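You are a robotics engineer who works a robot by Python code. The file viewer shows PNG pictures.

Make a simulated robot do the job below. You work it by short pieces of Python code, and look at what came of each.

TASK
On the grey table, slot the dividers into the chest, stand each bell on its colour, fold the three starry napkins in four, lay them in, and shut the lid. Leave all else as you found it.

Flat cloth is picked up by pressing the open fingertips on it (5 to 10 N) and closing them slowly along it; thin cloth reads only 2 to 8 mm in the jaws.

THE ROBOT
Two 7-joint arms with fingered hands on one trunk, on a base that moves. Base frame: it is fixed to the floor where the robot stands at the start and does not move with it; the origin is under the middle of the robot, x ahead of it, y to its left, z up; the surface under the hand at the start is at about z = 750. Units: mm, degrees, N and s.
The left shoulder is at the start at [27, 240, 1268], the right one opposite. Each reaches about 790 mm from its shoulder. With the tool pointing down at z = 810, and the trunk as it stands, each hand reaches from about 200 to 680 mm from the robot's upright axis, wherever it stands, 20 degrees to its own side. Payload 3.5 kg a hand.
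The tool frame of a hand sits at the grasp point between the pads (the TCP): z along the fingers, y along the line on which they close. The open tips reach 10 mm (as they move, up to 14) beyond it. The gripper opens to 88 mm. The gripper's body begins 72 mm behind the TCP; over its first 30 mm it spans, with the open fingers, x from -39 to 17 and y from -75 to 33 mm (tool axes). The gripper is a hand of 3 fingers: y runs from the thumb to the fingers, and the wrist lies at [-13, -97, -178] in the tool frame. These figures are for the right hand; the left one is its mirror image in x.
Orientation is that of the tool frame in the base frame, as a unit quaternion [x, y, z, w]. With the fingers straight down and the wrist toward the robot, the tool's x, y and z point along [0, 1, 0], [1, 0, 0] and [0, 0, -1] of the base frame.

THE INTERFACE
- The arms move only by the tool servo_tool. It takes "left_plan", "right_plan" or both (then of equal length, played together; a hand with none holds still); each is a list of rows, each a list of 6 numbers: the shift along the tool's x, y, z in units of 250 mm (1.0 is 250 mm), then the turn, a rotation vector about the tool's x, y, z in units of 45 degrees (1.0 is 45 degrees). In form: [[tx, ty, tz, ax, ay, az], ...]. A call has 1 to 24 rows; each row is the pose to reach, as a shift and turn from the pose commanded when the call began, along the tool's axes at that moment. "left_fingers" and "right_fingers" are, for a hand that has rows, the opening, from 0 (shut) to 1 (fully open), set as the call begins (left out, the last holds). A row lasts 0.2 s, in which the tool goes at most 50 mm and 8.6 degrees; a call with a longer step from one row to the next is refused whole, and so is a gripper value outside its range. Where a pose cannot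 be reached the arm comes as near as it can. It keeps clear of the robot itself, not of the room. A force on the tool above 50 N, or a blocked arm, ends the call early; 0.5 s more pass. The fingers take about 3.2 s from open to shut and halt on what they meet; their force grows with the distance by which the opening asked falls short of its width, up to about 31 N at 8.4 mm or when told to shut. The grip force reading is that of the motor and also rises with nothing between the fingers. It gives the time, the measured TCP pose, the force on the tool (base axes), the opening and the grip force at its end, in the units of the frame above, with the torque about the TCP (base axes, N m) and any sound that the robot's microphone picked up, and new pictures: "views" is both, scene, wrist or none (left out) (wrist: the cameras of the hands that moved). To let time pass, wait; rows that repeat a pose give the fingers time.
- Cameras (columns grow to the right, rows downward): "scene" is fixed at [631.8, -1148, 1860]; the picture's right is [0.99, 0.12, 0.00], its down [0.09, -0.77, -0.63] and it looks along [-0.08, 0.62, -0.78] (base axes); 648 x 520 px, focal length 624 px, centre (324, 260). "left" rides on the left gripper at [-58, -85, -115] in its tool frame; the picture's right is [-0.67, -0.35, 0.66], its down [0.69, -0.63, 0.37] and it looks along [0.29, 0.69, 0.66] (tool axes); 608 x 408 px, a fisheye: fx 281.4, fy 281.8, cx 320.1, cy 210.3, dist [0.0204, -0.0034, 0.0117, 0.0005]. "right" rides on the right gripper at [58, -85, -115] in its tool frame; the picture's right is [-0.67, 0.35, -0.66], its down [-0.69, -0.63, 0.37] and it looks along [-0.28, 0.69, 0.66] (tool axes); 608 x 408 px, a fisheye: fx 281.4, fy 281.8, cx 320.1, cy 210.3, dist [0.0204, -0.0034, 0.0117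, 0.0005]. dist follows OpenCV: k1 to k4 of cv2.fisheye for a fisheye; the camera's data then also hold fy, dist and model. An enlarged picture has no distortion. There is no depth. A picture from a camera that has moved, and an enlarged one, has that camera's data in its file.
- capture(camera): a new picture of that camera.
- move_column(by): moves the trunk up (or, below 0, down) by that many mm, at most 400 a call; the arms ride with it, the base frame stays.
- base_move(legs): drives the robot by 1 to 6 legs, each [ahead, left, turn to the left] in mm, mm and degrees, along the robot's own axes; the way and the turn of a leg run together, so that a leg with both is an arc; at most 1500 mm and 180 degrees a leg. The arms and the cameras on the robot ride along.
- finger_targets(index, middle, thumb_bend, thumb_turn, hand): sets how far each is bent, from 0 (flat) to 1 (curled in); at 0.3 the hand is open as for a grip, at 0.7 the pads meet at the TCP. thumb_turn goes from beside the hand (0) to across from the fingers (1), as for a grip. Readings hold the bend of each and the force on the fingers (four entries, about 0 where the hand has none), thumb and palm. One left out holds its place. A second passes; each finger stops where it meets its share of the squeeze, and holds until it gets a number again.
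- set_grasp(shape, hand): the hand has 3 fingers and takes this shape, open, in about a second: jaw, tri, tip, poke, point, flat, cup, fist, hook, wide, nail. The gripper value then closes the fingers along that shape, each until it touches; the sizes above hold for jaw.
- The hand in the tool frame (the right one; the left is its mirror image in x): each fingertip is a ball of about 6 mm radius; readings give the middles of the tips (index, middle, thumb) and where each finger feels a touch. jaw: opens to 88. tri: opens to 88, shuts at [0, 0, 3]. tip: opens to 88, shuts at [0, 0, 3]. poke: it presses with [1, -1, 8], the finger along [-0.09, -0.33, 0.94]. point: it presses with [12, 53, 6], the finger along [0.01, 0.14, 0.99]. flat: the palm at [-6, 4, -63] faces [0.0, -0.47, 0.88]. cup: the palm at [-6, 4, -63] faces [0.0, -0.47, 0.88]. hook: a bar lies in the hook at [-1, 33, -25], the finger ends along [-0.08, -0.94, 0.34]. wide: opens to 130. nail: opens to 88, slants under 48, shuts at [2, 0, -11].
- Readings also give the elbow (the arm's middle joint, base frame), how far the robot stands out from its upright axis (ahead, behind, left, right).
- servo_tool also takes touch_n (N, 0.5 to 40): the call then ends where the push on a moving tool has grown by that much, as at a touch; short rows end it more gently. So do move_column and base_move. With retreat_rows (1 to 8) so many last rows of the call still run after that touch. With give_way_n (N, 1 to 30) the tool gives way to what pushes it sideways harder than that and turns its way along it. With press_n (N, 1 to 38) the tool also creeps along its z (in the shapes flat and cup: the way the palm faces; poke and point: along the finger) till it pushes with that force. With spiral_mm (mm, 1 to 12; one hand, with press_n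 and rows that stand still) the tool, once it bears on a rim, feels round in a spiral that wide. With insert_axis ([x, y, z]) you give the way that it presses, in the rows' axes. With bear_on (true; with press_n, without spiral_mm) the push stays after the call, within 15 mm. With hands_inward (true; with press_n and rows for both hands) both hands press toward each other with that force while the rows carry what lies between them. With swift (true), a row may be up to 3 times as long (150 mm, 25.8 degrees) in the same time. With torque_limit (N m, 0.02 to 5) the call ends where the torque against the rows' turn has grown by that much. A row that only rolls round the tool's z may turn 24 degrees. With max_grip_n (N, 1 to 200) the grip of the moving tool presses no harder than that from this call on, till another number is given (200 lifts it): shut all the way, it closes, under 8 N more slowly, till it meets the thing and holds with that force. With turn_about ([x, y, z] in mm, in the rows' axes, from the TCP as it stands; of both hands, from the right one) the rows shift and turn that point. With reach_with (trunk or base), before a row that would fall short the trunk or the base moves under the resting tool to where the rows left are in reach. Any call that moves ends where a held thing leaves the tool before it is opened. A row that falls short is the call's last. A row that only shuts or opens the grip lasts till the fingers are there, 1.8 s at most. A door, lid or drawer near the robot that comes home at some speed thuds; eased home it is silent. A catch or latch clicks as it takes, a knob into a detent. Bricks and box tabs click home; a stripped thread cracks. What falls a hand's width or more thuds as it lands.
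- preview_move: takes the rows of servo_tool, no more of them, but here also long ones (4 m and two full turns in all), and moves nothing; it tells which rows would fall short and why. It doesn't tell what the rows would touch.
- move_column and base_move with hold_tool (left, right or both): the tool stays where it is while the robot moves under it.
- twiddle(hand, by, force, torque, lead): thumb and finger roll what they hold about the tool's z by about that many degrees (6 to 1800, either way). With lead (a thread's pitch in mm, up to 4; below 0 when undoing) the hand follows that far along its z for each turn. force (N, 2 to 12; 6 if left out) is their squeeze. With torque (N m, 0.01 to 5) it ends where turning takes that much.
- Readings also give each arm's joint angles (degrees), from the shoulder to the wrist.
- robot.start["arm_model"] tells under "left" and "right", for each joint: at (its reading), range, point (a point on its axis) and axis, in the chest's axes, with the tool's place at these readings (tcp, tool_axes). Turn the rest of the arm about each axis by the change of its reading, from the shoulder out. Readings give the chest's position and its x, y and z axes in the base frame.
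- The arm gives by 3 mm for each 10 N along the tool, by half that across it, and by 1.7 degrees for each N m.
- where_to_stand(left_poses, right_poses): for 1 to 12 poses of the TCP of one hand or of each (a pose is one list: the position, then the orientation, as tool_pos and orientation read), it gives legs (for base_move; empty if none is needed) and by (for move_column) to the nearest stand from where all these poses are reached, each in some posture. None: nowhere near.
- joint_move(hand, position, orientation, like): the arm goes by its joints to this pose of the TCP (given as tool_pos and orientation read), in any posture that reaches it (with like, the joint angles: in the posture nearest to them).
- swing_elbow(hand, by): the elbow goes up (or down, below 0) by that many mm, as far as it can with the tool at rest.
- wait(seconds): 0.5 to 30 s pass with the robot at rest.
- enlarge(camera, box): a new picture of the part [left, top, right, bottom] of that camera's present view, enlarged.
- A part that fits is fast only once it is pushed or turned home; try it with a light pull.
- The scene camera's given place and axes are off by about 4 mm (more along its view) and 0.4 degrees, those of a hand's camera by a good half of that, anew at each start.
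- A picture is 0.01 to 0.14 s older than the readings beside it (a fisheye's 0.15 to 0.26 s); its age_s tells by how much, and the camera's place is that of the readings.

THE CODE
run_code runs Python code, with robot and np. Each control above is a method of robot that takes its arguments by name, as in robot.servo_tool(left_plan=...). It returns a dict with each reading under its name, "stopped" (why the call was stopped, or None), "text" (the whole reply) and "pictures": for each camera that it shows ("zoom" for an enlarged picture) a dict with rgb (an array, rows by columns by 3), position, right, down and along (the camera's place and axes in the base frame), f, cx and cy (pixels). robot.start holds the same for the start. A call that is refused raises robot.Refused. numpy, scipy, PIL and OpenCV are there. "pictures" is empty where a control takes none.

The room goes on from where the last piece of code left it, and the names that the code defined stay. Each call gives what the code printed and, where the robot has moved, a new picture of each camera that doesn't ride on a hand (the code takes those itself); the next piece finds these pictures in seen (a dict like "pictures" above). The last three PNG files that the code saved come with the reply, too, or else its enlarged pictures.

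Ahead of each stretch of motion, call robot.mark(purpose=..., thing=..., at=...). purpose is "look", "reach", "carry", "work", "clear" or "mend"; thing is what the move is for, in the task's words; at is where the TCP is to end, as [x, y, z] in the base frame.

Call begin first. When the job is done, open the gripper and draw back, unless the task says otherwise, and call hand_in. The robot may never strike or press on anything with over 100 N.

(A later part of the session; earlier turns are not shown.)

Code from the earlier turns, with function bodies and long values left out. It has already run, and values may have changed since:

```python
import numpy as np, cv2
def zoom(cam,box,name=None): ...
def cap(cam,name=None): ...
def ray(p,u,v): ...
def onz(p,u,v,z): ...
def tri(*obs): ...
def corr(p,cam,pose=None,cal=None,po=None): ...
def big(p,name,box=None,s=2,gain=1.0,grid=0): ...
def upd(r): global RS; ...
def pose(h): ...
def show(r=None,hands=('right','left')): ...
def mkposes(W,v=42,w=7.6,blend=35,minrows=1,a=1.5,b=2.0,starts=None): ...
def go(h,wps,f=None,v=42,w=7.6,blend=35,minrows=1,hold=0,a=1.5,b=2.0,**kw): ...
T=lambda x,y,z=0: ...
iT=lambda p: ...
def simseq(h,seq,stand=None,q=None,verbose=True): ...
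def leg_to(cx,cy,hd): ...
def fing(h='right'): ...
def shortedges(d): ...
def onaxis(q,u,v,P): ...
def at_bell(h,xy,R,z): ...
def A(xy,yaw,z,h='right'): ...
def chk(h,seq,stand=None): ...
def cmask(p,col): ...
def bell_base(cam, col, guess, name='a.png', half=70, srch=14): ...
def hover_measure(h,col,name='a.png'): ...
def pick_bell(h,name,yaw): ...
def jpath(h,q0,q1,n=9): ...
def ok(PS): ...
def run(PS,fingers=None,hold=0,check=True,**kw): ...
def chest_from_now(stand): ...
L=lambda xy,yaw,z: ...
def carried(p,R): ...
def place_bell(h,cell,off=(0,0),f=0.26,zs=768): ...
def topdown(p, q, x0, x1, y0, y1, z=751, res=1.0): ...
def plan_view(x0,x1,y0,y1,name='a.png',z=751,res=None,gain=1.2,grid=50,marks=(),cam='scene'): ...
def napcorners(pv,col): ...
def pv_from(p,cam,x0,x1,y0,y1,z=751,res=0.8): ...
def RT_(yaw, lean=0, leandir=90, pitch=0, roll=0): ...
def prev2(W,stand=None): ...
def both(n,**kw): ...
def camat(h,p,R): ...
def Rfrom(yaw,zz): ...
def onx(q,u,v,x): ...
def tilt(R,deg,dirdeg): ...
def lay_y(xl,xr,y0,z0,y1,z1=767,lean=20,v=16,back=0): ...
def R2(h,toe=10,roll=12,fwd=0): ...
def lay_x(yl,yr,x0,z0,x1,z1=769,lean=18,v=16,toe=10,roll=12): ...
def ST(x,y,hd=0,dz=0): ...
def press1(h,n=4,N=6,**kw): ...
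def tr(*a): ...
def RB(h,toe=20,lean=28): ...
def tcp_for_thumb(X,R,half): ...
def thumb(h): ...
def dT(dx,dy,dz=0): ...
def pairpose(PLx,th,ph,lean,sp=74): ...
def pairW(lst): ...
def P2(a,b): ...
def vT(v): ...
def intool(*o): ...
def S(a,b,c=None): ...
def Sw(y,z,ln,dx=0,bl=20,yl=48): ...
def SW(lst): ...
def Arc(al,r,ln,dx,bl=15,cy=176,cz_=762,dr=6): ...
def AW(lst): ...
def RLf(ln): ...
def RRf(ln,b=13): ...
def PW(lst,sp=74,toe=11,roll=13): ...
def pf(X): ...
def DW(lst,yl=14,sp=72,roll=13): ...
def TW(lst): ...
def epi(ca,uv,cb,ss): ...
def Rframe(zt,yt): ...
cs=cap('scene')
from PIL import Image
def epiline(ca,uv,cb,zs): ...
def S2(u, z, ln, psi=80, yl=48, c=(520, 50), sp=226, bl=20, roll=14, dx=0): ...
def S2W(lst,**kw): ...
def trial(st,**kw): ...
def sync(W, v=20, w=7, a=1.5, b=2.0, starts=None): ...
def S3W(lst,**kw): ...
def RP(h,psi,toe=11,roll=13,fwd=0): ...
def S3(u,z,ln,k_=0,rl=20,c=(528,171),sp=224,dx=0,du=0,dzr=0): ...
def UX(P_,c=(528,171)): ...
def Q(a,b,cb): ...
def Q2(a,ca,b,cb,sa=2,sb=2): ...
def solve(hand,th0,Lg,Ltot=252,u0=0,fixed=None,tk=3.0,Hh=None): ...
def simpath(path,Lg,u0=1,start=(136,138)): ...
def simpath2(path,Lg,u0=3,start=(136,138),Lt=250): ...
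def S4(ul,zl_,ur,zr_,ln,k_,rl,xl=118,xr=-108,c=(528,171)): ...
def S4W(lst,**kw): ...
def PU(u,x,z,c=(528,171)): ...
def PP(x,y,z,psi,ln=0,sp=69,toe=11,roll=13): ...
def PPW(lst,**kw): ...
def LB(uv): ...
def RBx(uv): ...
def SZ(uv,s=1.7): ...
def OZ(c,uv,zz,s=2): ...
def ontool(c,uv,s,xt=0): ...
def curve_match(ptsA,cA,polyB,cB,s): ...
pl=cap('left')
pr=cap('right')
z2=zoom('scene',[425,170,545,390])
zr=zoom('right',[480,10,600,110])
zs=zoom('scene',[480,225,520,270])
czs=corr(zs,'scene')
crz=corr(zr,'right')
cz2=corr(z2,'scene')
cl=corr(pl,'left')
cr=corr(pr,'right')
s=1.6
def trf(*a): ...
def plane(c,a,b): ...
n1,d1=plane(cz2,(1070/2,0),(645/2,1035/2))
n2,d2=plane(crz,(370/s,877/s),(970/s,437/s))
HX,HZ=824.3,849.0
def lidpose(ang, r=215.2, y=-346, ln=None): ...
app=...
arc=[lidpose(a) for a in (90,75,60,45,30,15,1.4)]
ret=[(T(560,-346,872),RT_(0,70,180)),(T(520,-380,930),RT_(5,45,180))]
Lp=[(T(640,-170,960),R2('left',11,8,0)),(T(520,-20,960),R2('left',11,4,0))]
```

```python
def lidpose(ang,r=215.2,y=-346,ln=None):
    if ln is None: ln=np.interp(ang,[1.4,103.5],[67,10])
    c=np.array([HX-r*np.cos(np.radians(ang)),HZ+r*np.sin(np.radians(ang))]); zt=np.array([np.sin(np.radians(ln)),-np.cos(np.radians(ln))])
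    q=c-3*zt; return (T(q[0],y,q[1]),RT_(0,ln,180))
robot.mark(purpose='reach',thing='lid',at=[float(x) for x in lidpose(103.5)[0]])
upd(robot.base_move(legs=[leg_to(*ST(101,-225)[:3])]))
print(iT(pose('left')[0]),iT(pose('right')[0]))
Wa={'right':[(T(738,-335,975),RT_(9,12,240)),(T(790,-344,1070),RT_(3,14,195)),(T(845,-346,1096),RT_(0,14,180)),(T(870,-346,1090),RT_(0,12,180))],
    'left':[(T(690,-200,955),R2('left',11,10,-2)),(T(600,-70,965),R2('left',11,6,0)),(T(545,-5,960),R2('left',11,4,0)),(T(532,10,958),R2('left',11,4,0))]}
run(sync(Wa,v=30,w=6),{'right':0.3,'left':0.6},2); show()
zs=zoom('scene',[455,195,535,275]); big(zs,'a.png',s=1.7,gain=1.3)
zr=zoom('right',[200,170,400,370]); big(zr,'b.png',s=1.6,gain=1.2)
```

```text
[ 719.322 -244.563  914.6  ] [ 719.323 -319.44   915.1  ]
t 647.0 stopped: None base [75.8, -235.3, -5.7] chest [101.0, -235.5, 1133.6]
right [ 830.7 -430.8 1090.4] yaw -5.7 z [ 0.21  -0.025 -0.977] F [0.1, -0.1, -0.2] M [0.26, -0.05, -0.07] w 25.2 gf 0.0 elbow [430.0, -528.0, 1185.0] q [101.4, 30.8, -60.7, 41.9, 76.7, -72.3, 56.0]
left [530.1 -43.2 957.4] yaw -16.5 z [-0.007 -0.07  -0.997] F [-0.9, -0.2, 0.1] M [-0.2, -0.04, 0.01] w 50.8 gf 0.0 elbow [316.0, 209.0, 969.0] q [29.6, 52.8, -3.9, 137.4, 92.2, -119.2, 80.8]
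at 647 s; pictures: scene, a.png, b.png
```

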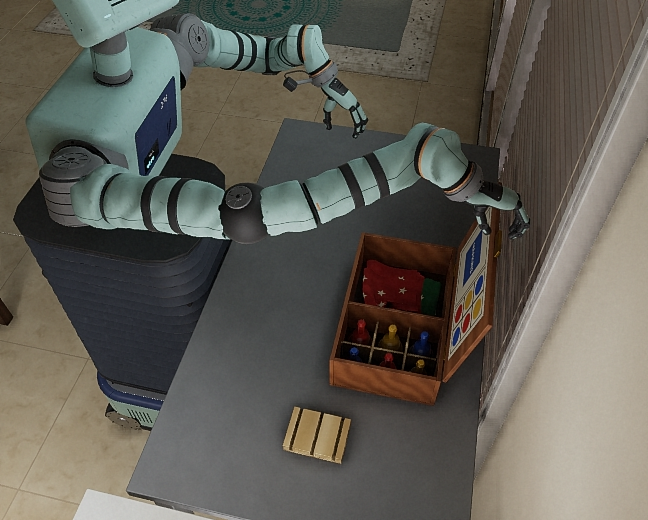

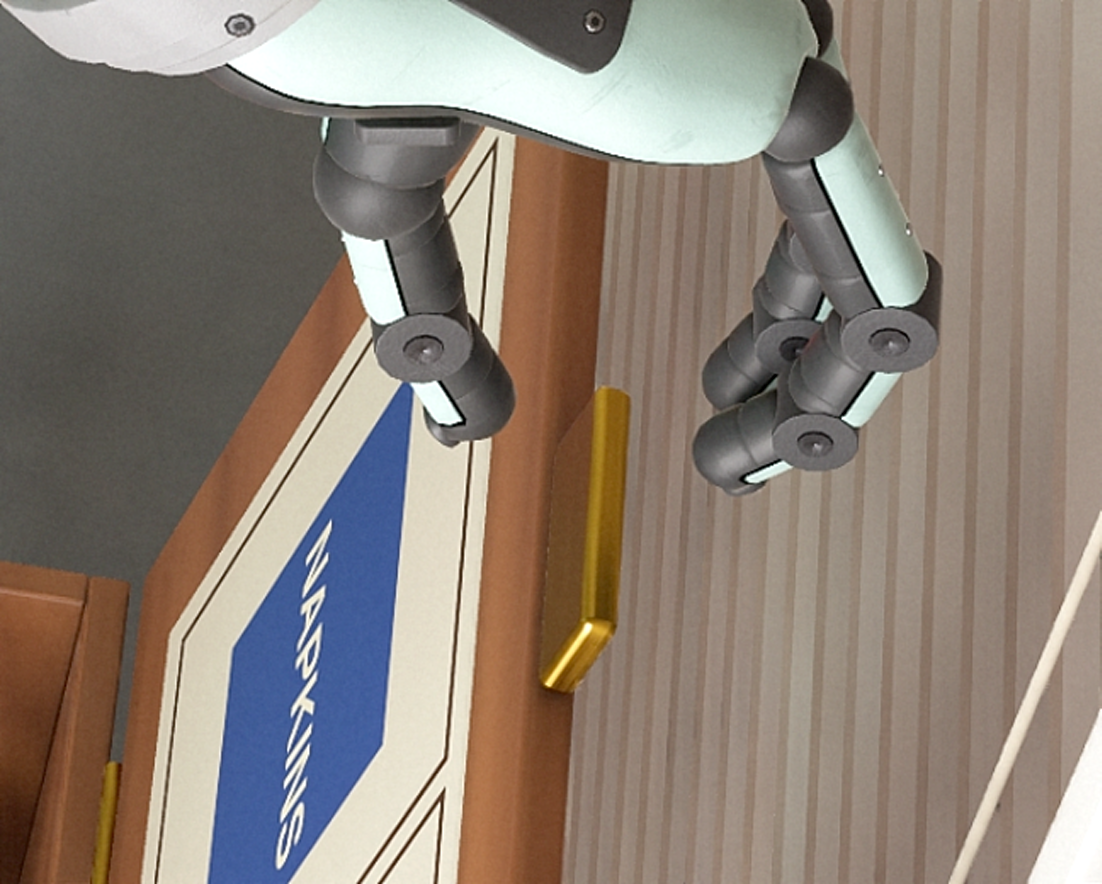

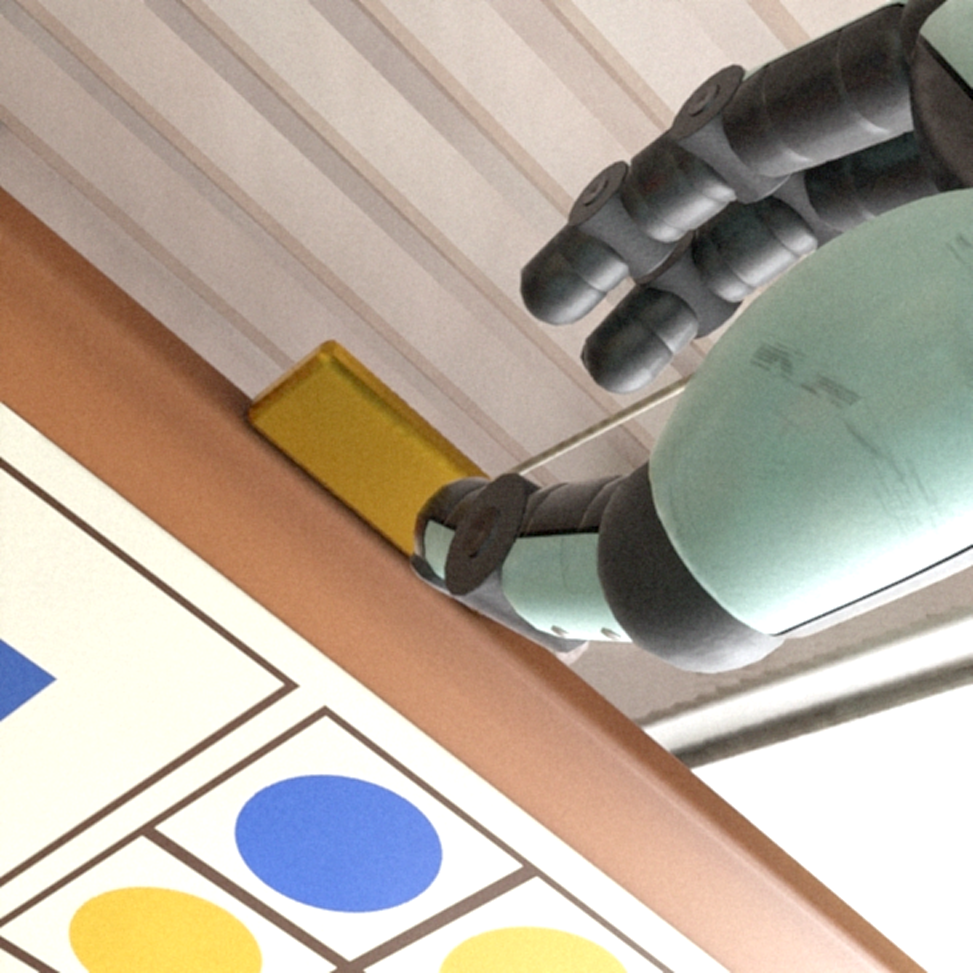

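```python
czs=corr(zs,'scene'); crz=corr(zr,'right')
a1=trf((czs,596/1.7,390/1.7),(crz,328/1.6,346/1.6)); a2=trf((czs,560/1.7,440/1.7),(crz,249/1.6,416/1.6)); print(a1,a2)
assert abs(a1[0][0]-873.2)<3 and abs(a1[0][2]-1067)<4
pg=lidpose(103.5,r=215.6)
robot.mark(purpose='reach',thing='lid',at=[float(x) for x in pg[0]])
go('right',[(T(873,-346,1076),RT_(0,11,180),8),pg],v=12)
upd(robot.servo_tool(right_plan=[[0]*6]*6,right_fingers=0,max_grip_n=9)); show(hands=('right',)); fing('right')
zs=zoom('scene',[465,215,535,285]); big(zs,'a.png',s=1.7,gain=1.3)
zr=zoom('right',[220,190,380,350]); big(zr,'b.png',s=1.6,gain=1.2)
```

```text
([873.3, -322.1, 1067.0], [0.4, 0.4]) ([869.2, -321.6, 1052.4], [1.3, 1.3])
t 651.3 stopped: None base [75.8, -235.3, -5.7] chest [101.3, -235.2, 1133.6]
right [ 834.8 -431.9 1061.6] yaw -5.6 z [ 0.171 -0.02  -0.985] F [-1.7, 0.0, 1.1] M [0.24, -0.22, 0.17] w 0.8 gf 9.0 elbow [433.0, -517.0, 1174.0] q [100.0, 28.1, -60.3, 37.0, 76.9, -70.4, 52.6]
651.3 [[4.9, 6.0, 2.9], [-10.6, 4.9, 3.8], [0.7, -9.7, 2.6]] [4.6, 4.4, 0.0, 0.1, 8.6, 0.0] [[4.9, 1.7, 1.9], [-10.9, 1.7, 2.6], [0.9, -5.3, 4.0]] 9.0
at 651 s; pictures: scene, a.png, b.png
```

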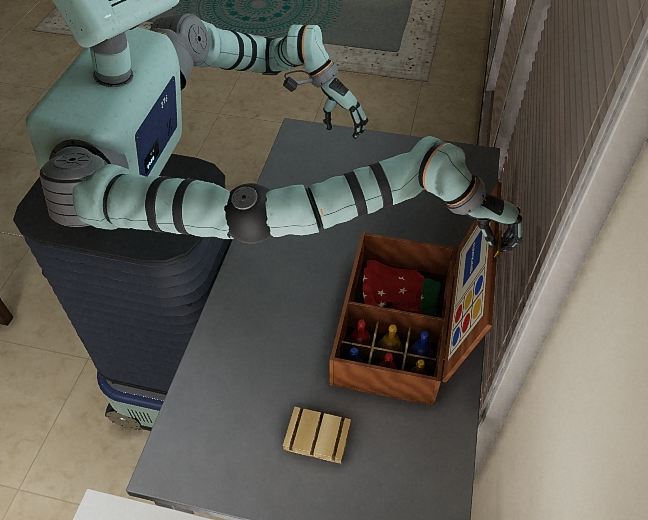

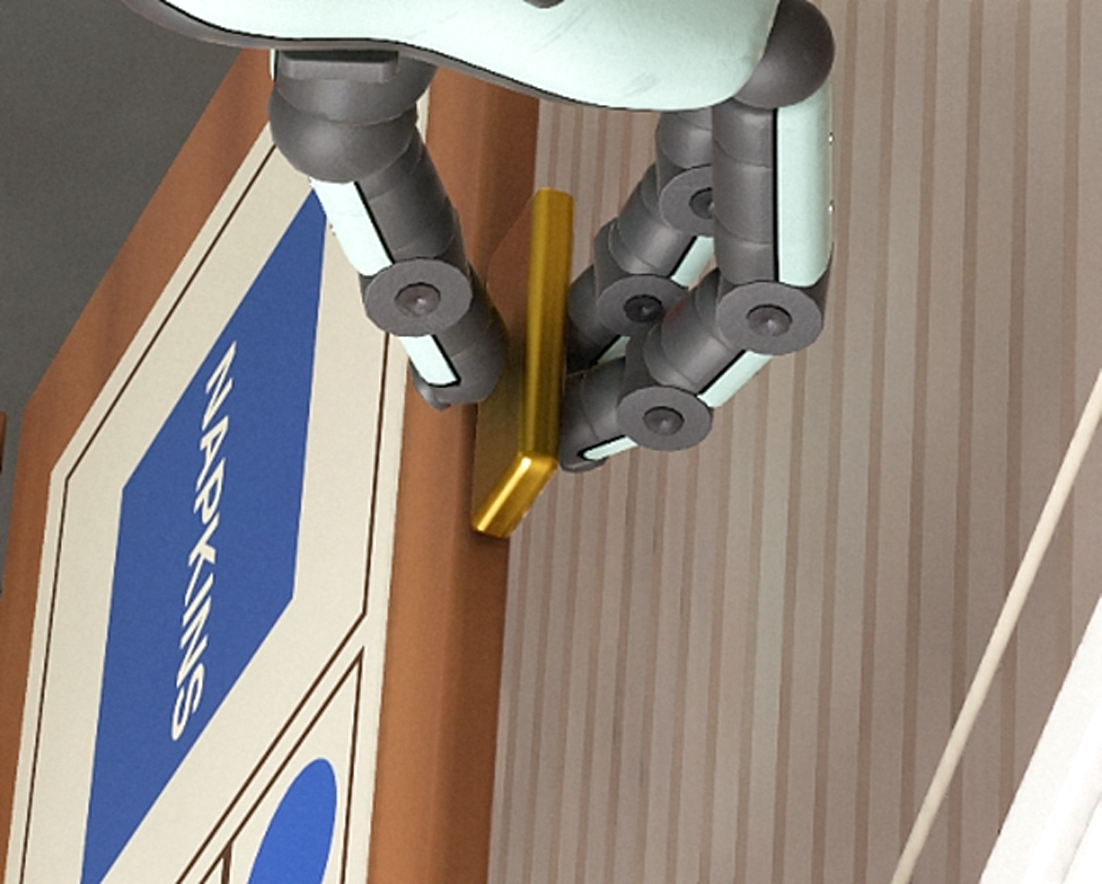

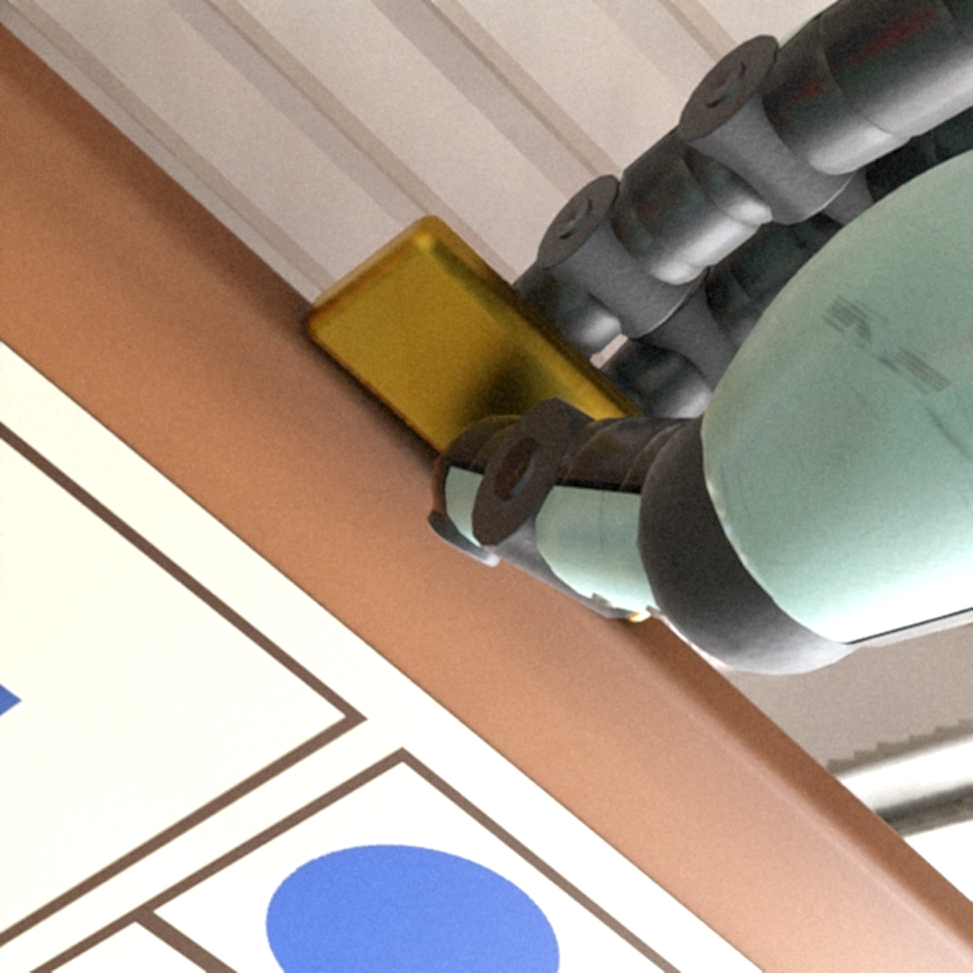

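```python
def lidpose(ang,r=214.8,y=-346,ln=None):
    if ln is None: ln=np.interp(ang,[1.4,103],[67,10])
    c=np.array([HX-r*np.cos(np.radians(ang)),HZ+r*np.sin(np.radians(ang))]); l_=np.radians(ln); zt=np.array([np.sin(l_),-np.cos(l_)]); yt=np.array([np.cos(l_),np.sin(l_)])
    q=c-3*zt+2*yt; return (T(q[0],y,q[1]),RT_(0,ln,180))
angs=[101.5,98,93.5,88.5,83.5,78.5,73.5,68.5,63.5,59,55.5,54]
robot.mark(purpose='work',thing='lid',at=[float(x) for x in lidpose(1.4)[0]])
run({'right':[lidpose(a) for a in angs]}); show(hands=('right',)); fing('right')
zs=zoom('scene',[310,170,510,410]); big(zs,'a.png',s=1.7,gain=1.3)
zr=zoom('right',[220,190,380,350]); big(zr,'b.png',s=1.4,gain=1.2)
```

```text
t 654.1 stopped: None base [75.8, -235.3, -5.7] chest [100.5, -236.0, 1133.7]
right [ 658.5 -414.9 1026.4] yaw -6.2 z [ 0.606 -0.059 -0.793] F [1.5, 0.6, -2.2] M [0.05, 0.05, -0.28] w 0.8 gf 9.1 elbow [361.0, -675.0, 1114.0] q [78.2, 56.3, -66.3, 119.9, 38.7, -95.5, 116.4]
654.1 [[4.4, 4.6, 3.3], [-9.3, 4.1, 3.0], [-0.7, -9.8, 2.8]] [2.1, 5.6, 0.0, 0.0, 8.6, 0.1] [[5.2, -0.7, 2.7], [-9.1, 0.3, 3.4], [0.0, -5.7, 2.7]] 9.1
at 654 s; pictures: scene, a.png, b.png
```

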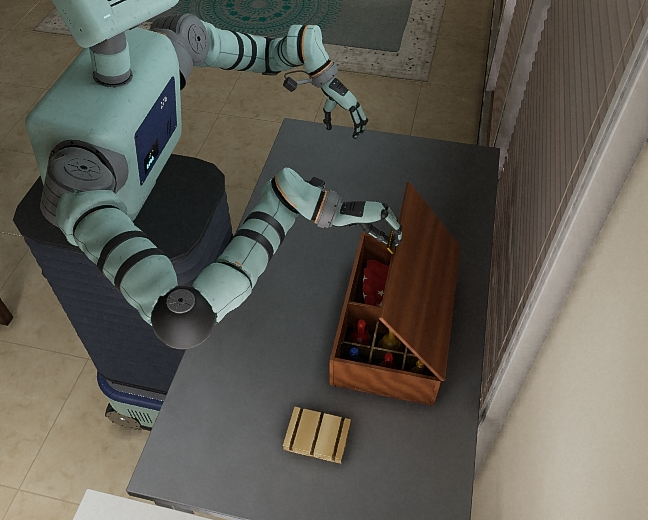

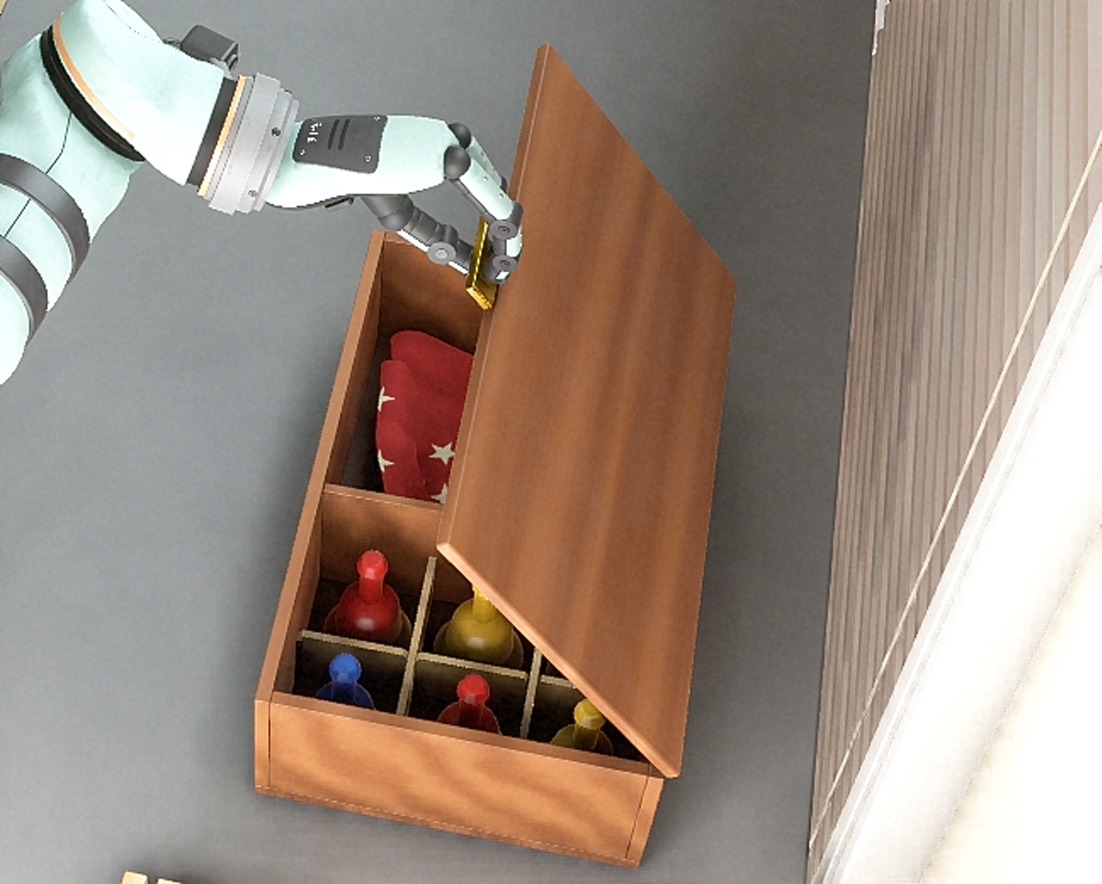

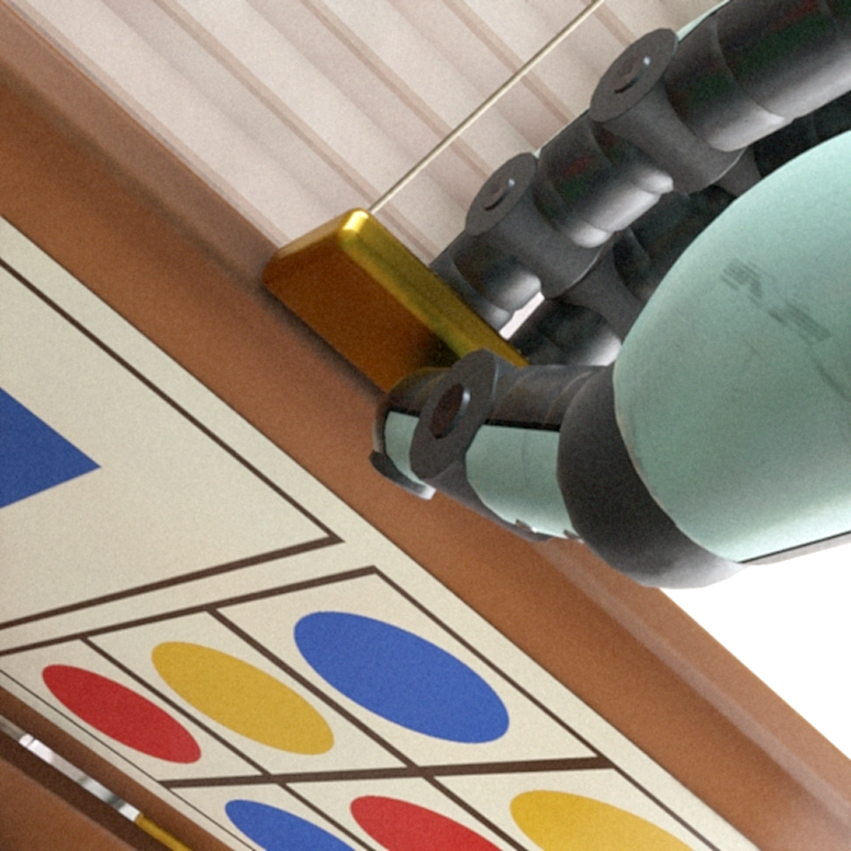

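```python
angs=[52.5,49,44.5,39.5,34.5,29.5,24.5,20,16,12.5,9.7,7.5,5.8,4.6]
run({'right':[lidpose(a) for a in angs]}); show(hands=('right',)); fing('right')
r=run({'right':[lidpose(a) for a in (3.8,3.1,2.5,1.9,1.4,0.9,0.4)]},touch_n=6); show(hands=('right',)); fing('right'); print(r['text'][:600])
print(iT(pose('right')[0]))
zs=zoom('scene',[290,210,470,415]); big(zs,'a.png',s=1.7,gain=1.3)
zr=zoom('right',[200,170,400,370]); big(zr,'b.png',s=1.5,gain=1.3)
```

```text
t 657.2 stopped: None base [75.8, -235.3, -5.7] chest [100.3, -236.0, 1132.4]
right [ 570.  -405.5  869.7] yaw -5.4 z [ 0.905 -0.091 -0.416] F [0.7, -0.6, -0.5] M [0.21, -0.18, -0.19] w 0.6 gf 9.0 elbow [311.0, -657.0, 970.0] q [52.5, 44.8, -88.3, 113.3, -20.3, -112.9, 145.9]
657.2 [[5.0, 4.9, 3.0], [-9.3, 4.1, 3.0], [-0.1, -11.7, 3.0]] [1.8, 9.4, 0.1, 0.0, 11.8, 0.0] [[5.0, 0.8, 5.1], [-11.1, 1.2, 7.3], [-0.1, -8.6, -2.5]] 9.0
t 659.1 stopped: None base [75.8, -235.3, -5.7] chest [98.8, -235.8, 1133.4]
right [ 568.7 -404.7  855.5] yaw -5.7 z [ 0.917 -0.095 -0.388] F [0.6, -1.2, 4.7] M [0.22, -0.57, -0.23] w 1.4 gf 8.8 elbow [310.0, -650.0, 962.0] q [51.7, 42.7, -89.9, 109.0, -22.5, -114.3, 149.3]
659.1 [[5.8, 6.3, 3.1], [-9.6, 5.8, 2.3], [0.2, -9.4, 2.8]] [3.8, 11.5, 0.0, 0.0, 8.9, 0.0] [[5.2, 1.9, 5.1], [-12.7, 4.1, 8.0], [-0.6, -6.6, -1.7]] 8.8
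time: 659.1
left_tool_pos: [529.4, -43.7, 957.7]
left_orientation: [0.801, 0.598, -0.023, 0.026]
left_ft_force: [0.4, 0.0, 0.0]
left_moment: [-0.29, 0.04, 0.01]
left_grip_width: 50.8
left_grasp_force: 0.0
left_shape: jaw
left_bend: [0.46, 0.46, 0.48, 1.0]
left_finger forces: [0.1, 0.0, 0.1, 0.0, 0.0, 0.1]
left_fingertips: [[-4.9, 31.5, 3.1], [9.2, 32.1, 2.4], [0.2, -33.3, 2.2]]
left_joint angles: [29.7, 52.7, -4.0, 137.1, 92.2, -119.2, 80.7]
left_elbow: [317.0, 208.0, 968.0]
right_tool_pos: [568.7, -404.7, 855.5]
right_orientation: [0.618, 0.558, 0.37, 0.411]
right_ft_force: [0.6, -1.2, 4.7]
r
[ 606.385 -345.687  855.5  ]
at 659 s; pictures: scene, a.png, b.png
```

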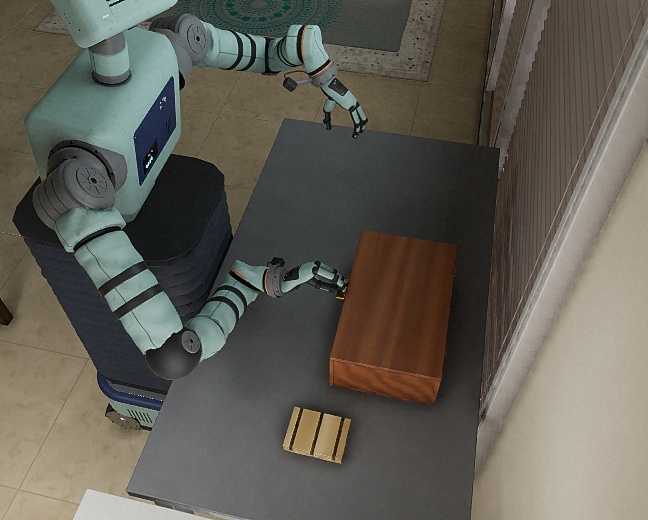

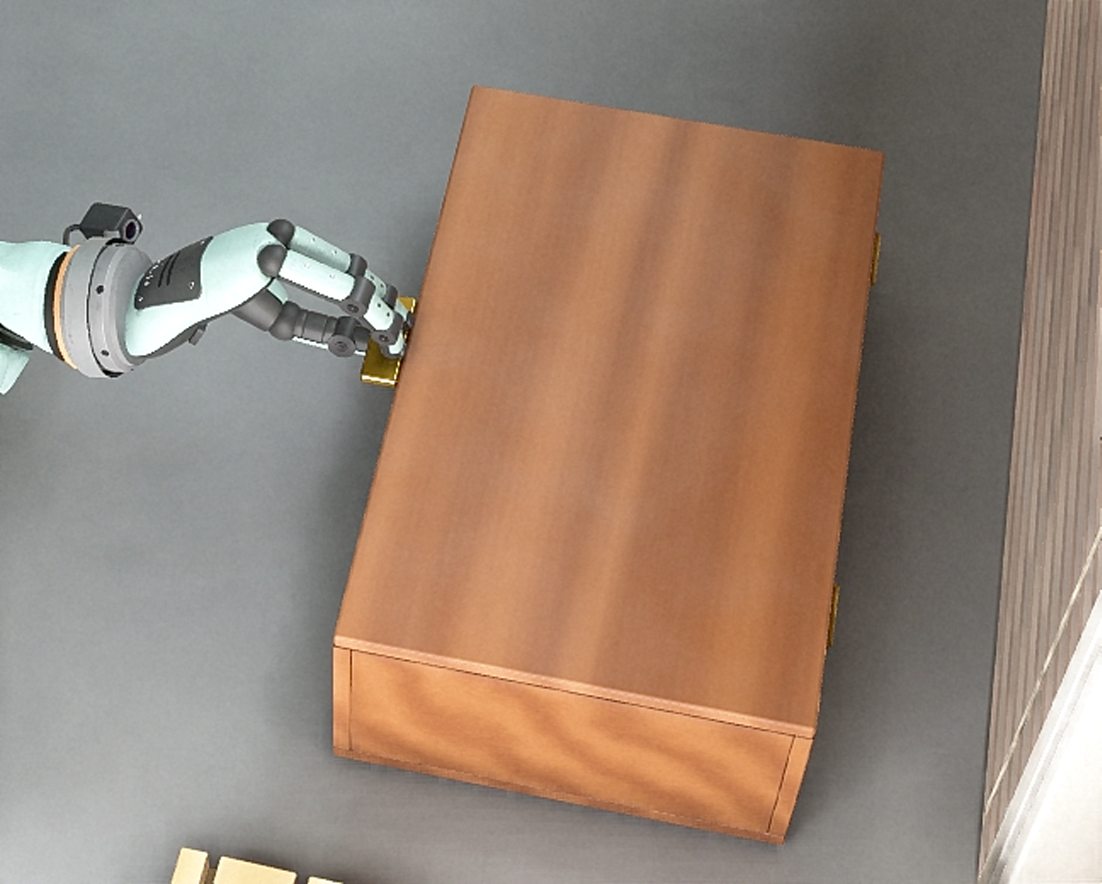

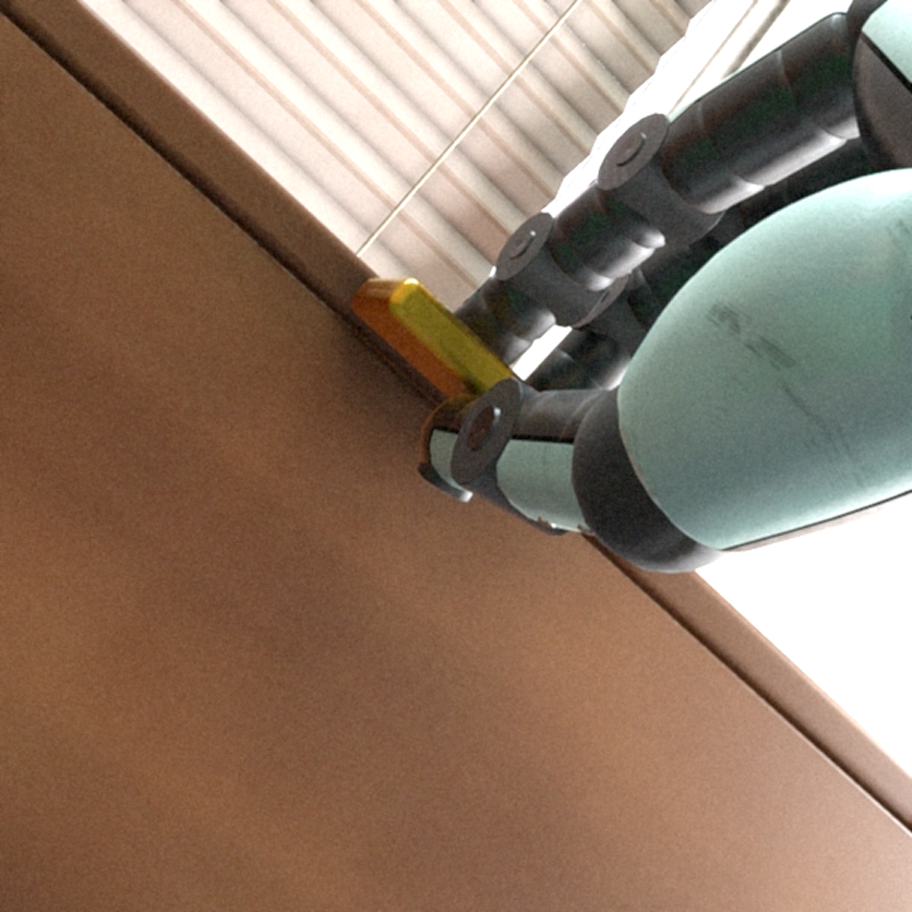

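```python
p,R=pose('right')
robot.mark(purpose='clear',thing='lid',at=[float(x) for x in T(520,-420,930)])
go('right',[(p-R[:,2]*2+np.array([0,0,1.]),R)],f=0.3,minrows=4)
go('right',[(T(570,-347,866),RT_(0,64,180),15),(T(535,-380,900),RT_(4,42,185),25),(T(520,-420,930),RT_(10,18,200))],f=0.6,v=22,w=6.5)
show()
zs=zoom('scene',[320,345,450,415]); big(zs,'a.png',s=1.8,gain=1.3)
cs=cap('scene'); big(cs,'b.png',s=2)
```

```text
Traceback (most recent call last):
  File "code323", line 4, in <module>
    go('right',[(T(570,-347,866),RT_(0,64,180),15),(T(535,-380,900),RT_(4,42,185),25),(T(520,-420,930),RT_(10,18,200))],f=0.6,v=22,w=6.5)
    ~~^^^^^^^^^^^^^^^^^^^^^^^^^^^^^^^^^^^^^^^^^^^^^^^^^^^^^^^^^^^^^^^^^^^^^^^^^^^^^^^^^^^^^^^^^^^^^^^^^^^^^^^^^^^^^^^^^^^^^^^^^^^^^^^^^^^
  File "code12", line 60, in go
    return run(mkposes({h:wps},v,w,blend,minrows,a,b),None if f is None else {h:f},hold,**kw)
  File "code72", line 8, in run
    if check: ok(PS)
              ~~^^^^
  File "code72", line 5, in ok
    if 'every row is in reach' not in t: raise RuntimeError(t)
                                         ^^^^^^^^^^^^^^^^^^^^^
RuntimeError: right hand would fall short: row 7, 8, 9, 10, 11 (row 7: joint 4 at its end (1 is at the shoulder); short by 5.0 mm and 2.0 degrees; another posture of the arm reaches the last pose; with reach_with the robot looks for a place from which the rows are in reach)
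right fingertips at the last pose, as now bent (base frame): [[494.0, -463.0, 934.0], [495.0, -477.0, 933.0], [457.0, -471.0, 923.0]]
at 663 s; pictures: scene
```

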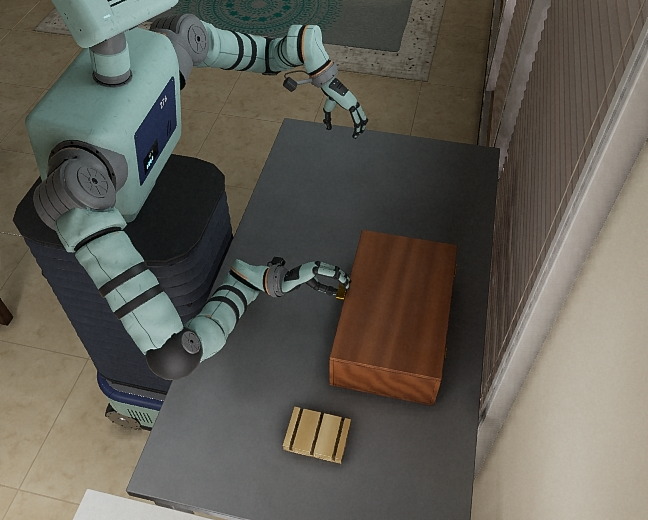

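```python
for Wr in ([(T(572,-346,863),RT_(0,65,180),15),(T(530,-343,862),RT_(3,48,180),25),(T(495,-338,862),RT_(8,26,185))],
           [(T(572,-346,863),RT_(0,65,180),15),(T(535,-340,855),RT_(3,50,180),25),(T(505,-330,850),RT_(8,32,185))]):
    PS=mkposes({'right':Wr},22,6.5)
    try: ok(PS); break
    except RuntimeError as e: print(str(e)[:200]); PS=None
robot.mark(purpose='clear',thing='lid',at=[float(x) for x in Wr[-1][0]])
run(PS,{'right':0.6},2); show()
zs=zoom('scene',[320,345,450,415]); big(zs,'a.png',s=1.8,gain=1.3)
cs=cap('scene'); big(cs,'b.png',s=2)
pr=cap('right'); big(pr,'c.png',s=2,gain=1.3)
```

```text
t 665.1 stopped: None base [75.8, -235.3, -5.7] chest [99.6, -235.9, 1132.9]
right [ 458.5 -385.8  862.8] yaw 2.7 z [ 0.436 -0.005 -0.9  ] F [0.0, 0.3, -0.6] M [0.25, -0.2, -0.32] w 50.4 gf 0.1 elbow [271.0, -687.0, 967.0] q [43.4, 50.7, -71.7, 144.2, 20.6, -112.5, 118.3]
left [529.6 -43.5 957.3] yaw -16.5 z [-0.006 -0.069 -0.998] F [0.5, 0.3, 0.3] M [-0.08, -0.08, 0.1] w 50.8 gf 0.0 elbow [317.0, 208.0, 968.0] q [29.7, 52.8, -3.9, 137.2, 92.3, -119.2, 80.7]
at 665 s; pictures: scene, a.png, b.png, c.png
```

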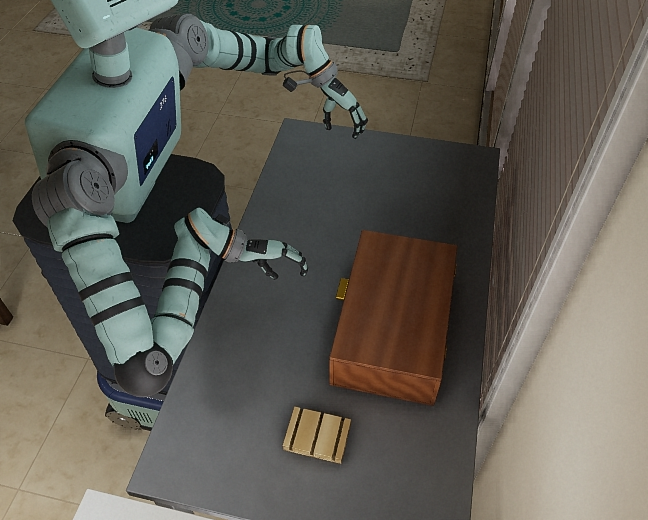

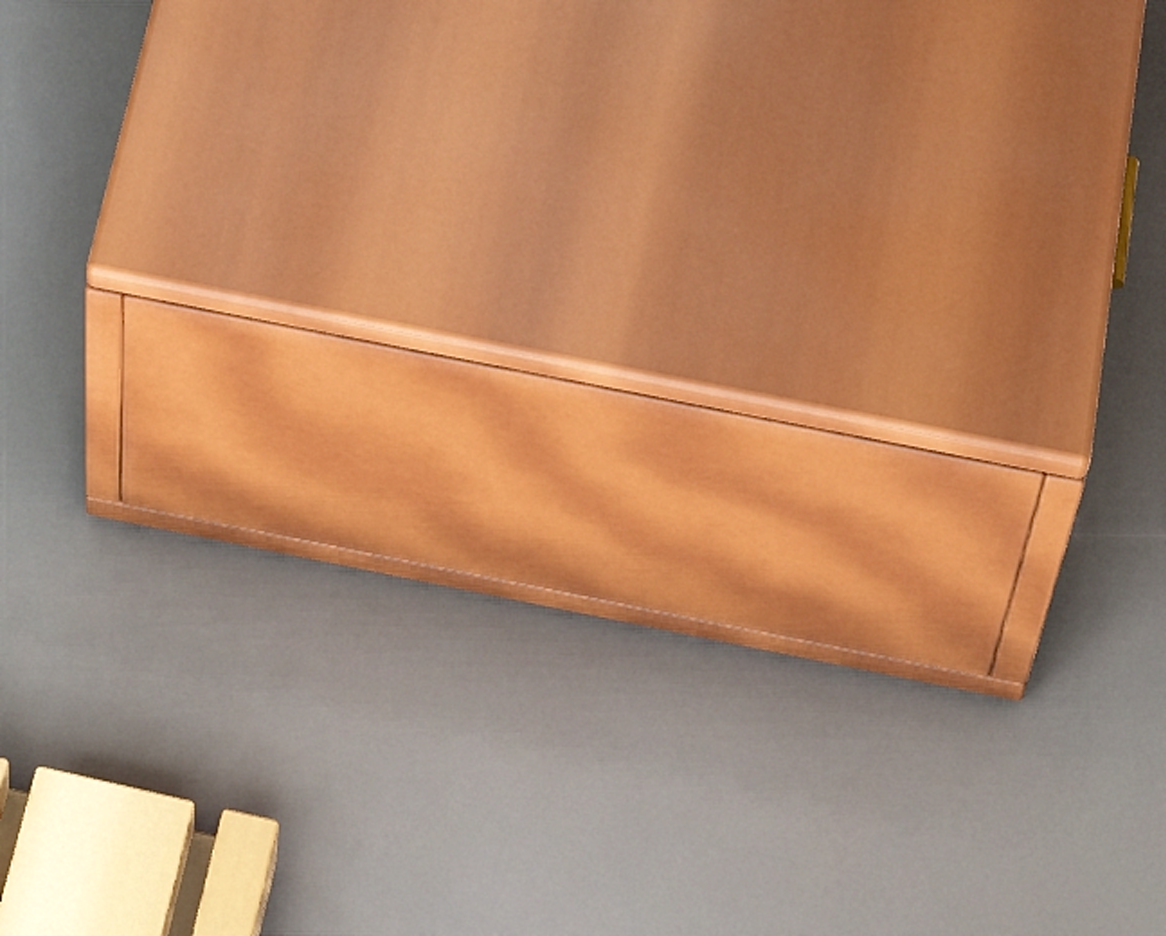

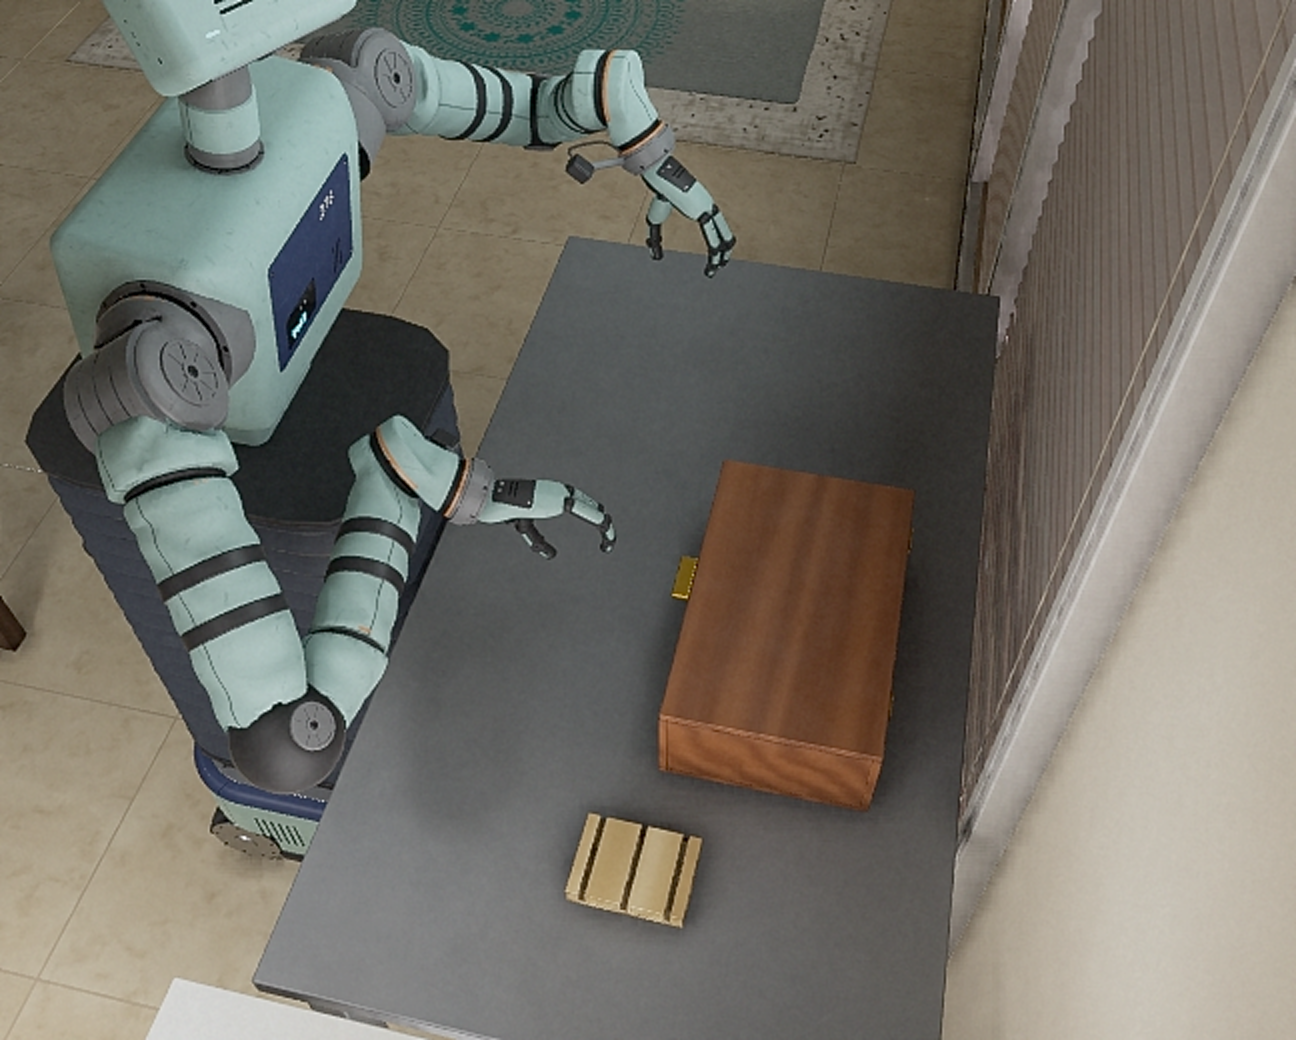

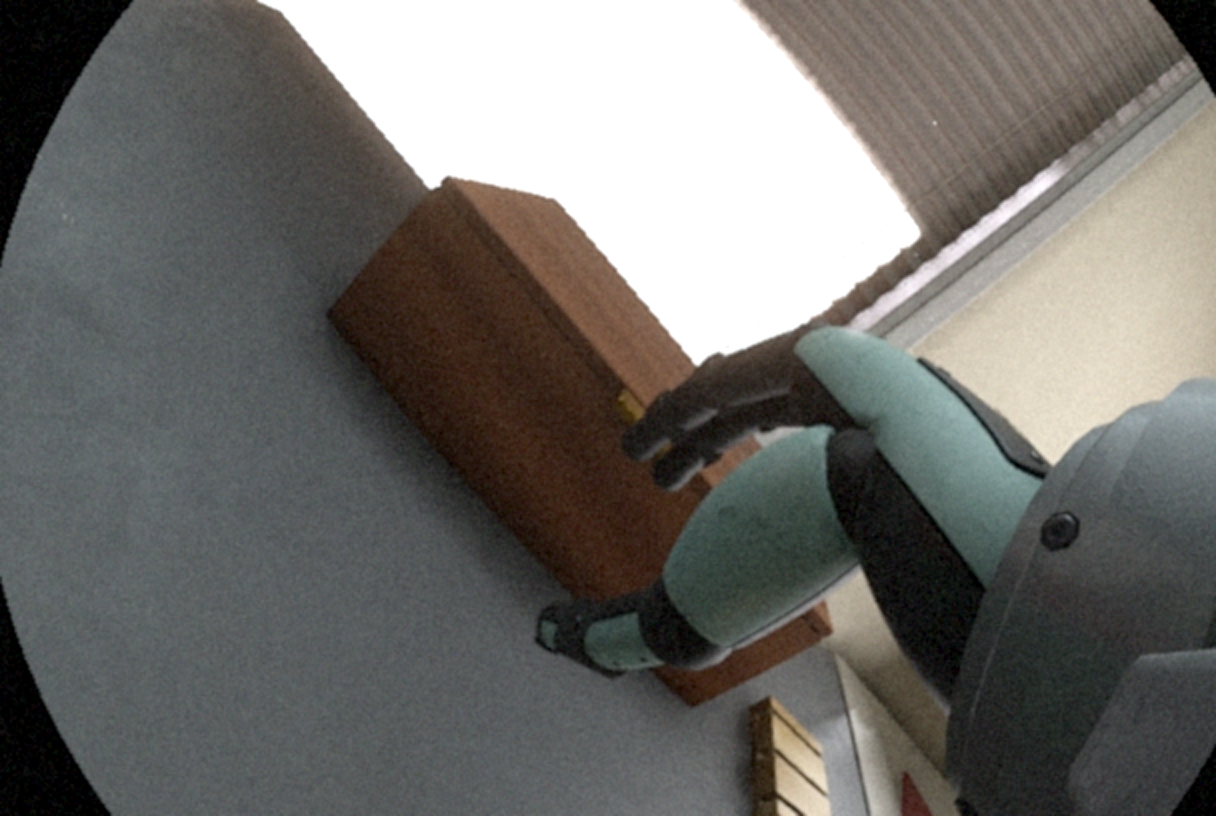

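```python
a0=robot.start['pictures']['scene']['rgb']; a1=cap('scene')['rgb']
Image.fromarray(np.hstack([a0[100:520,100:520],a1[100:520,100:520]])).resize((1344,672)).save('a.png')
```

```text
at 665 s; pictures: a.png
```

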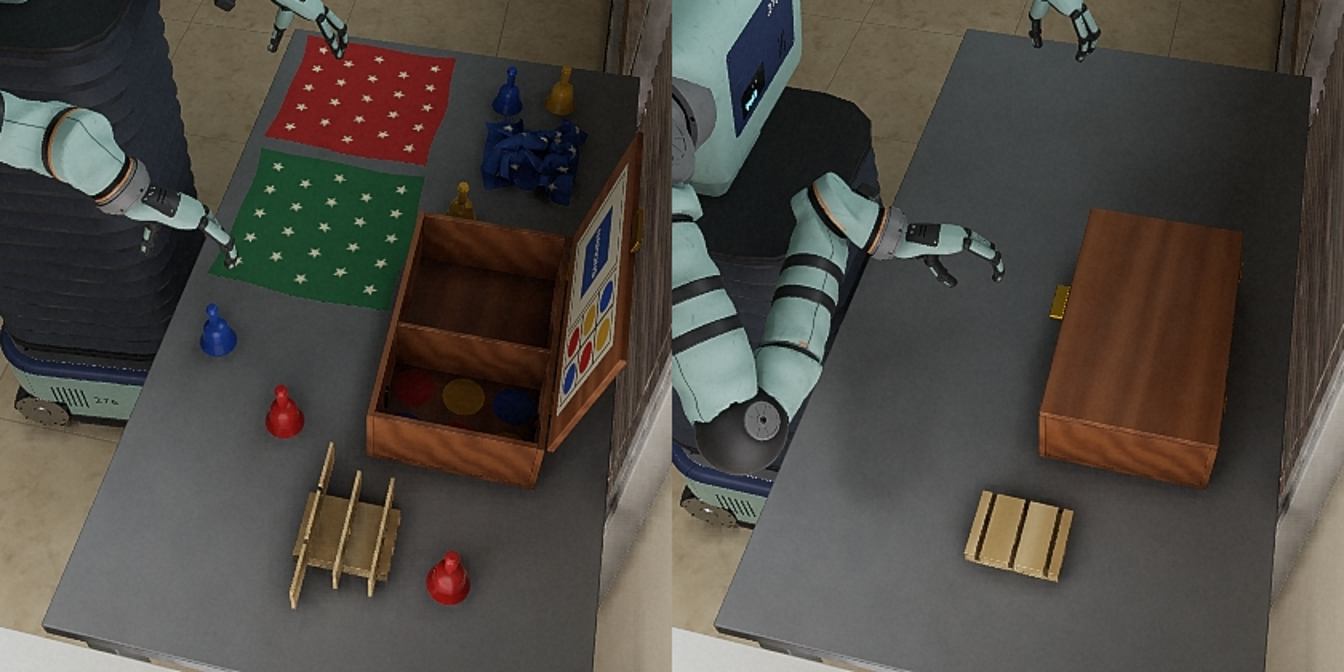

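Request:
hand_in()

```text
Handed in.
```

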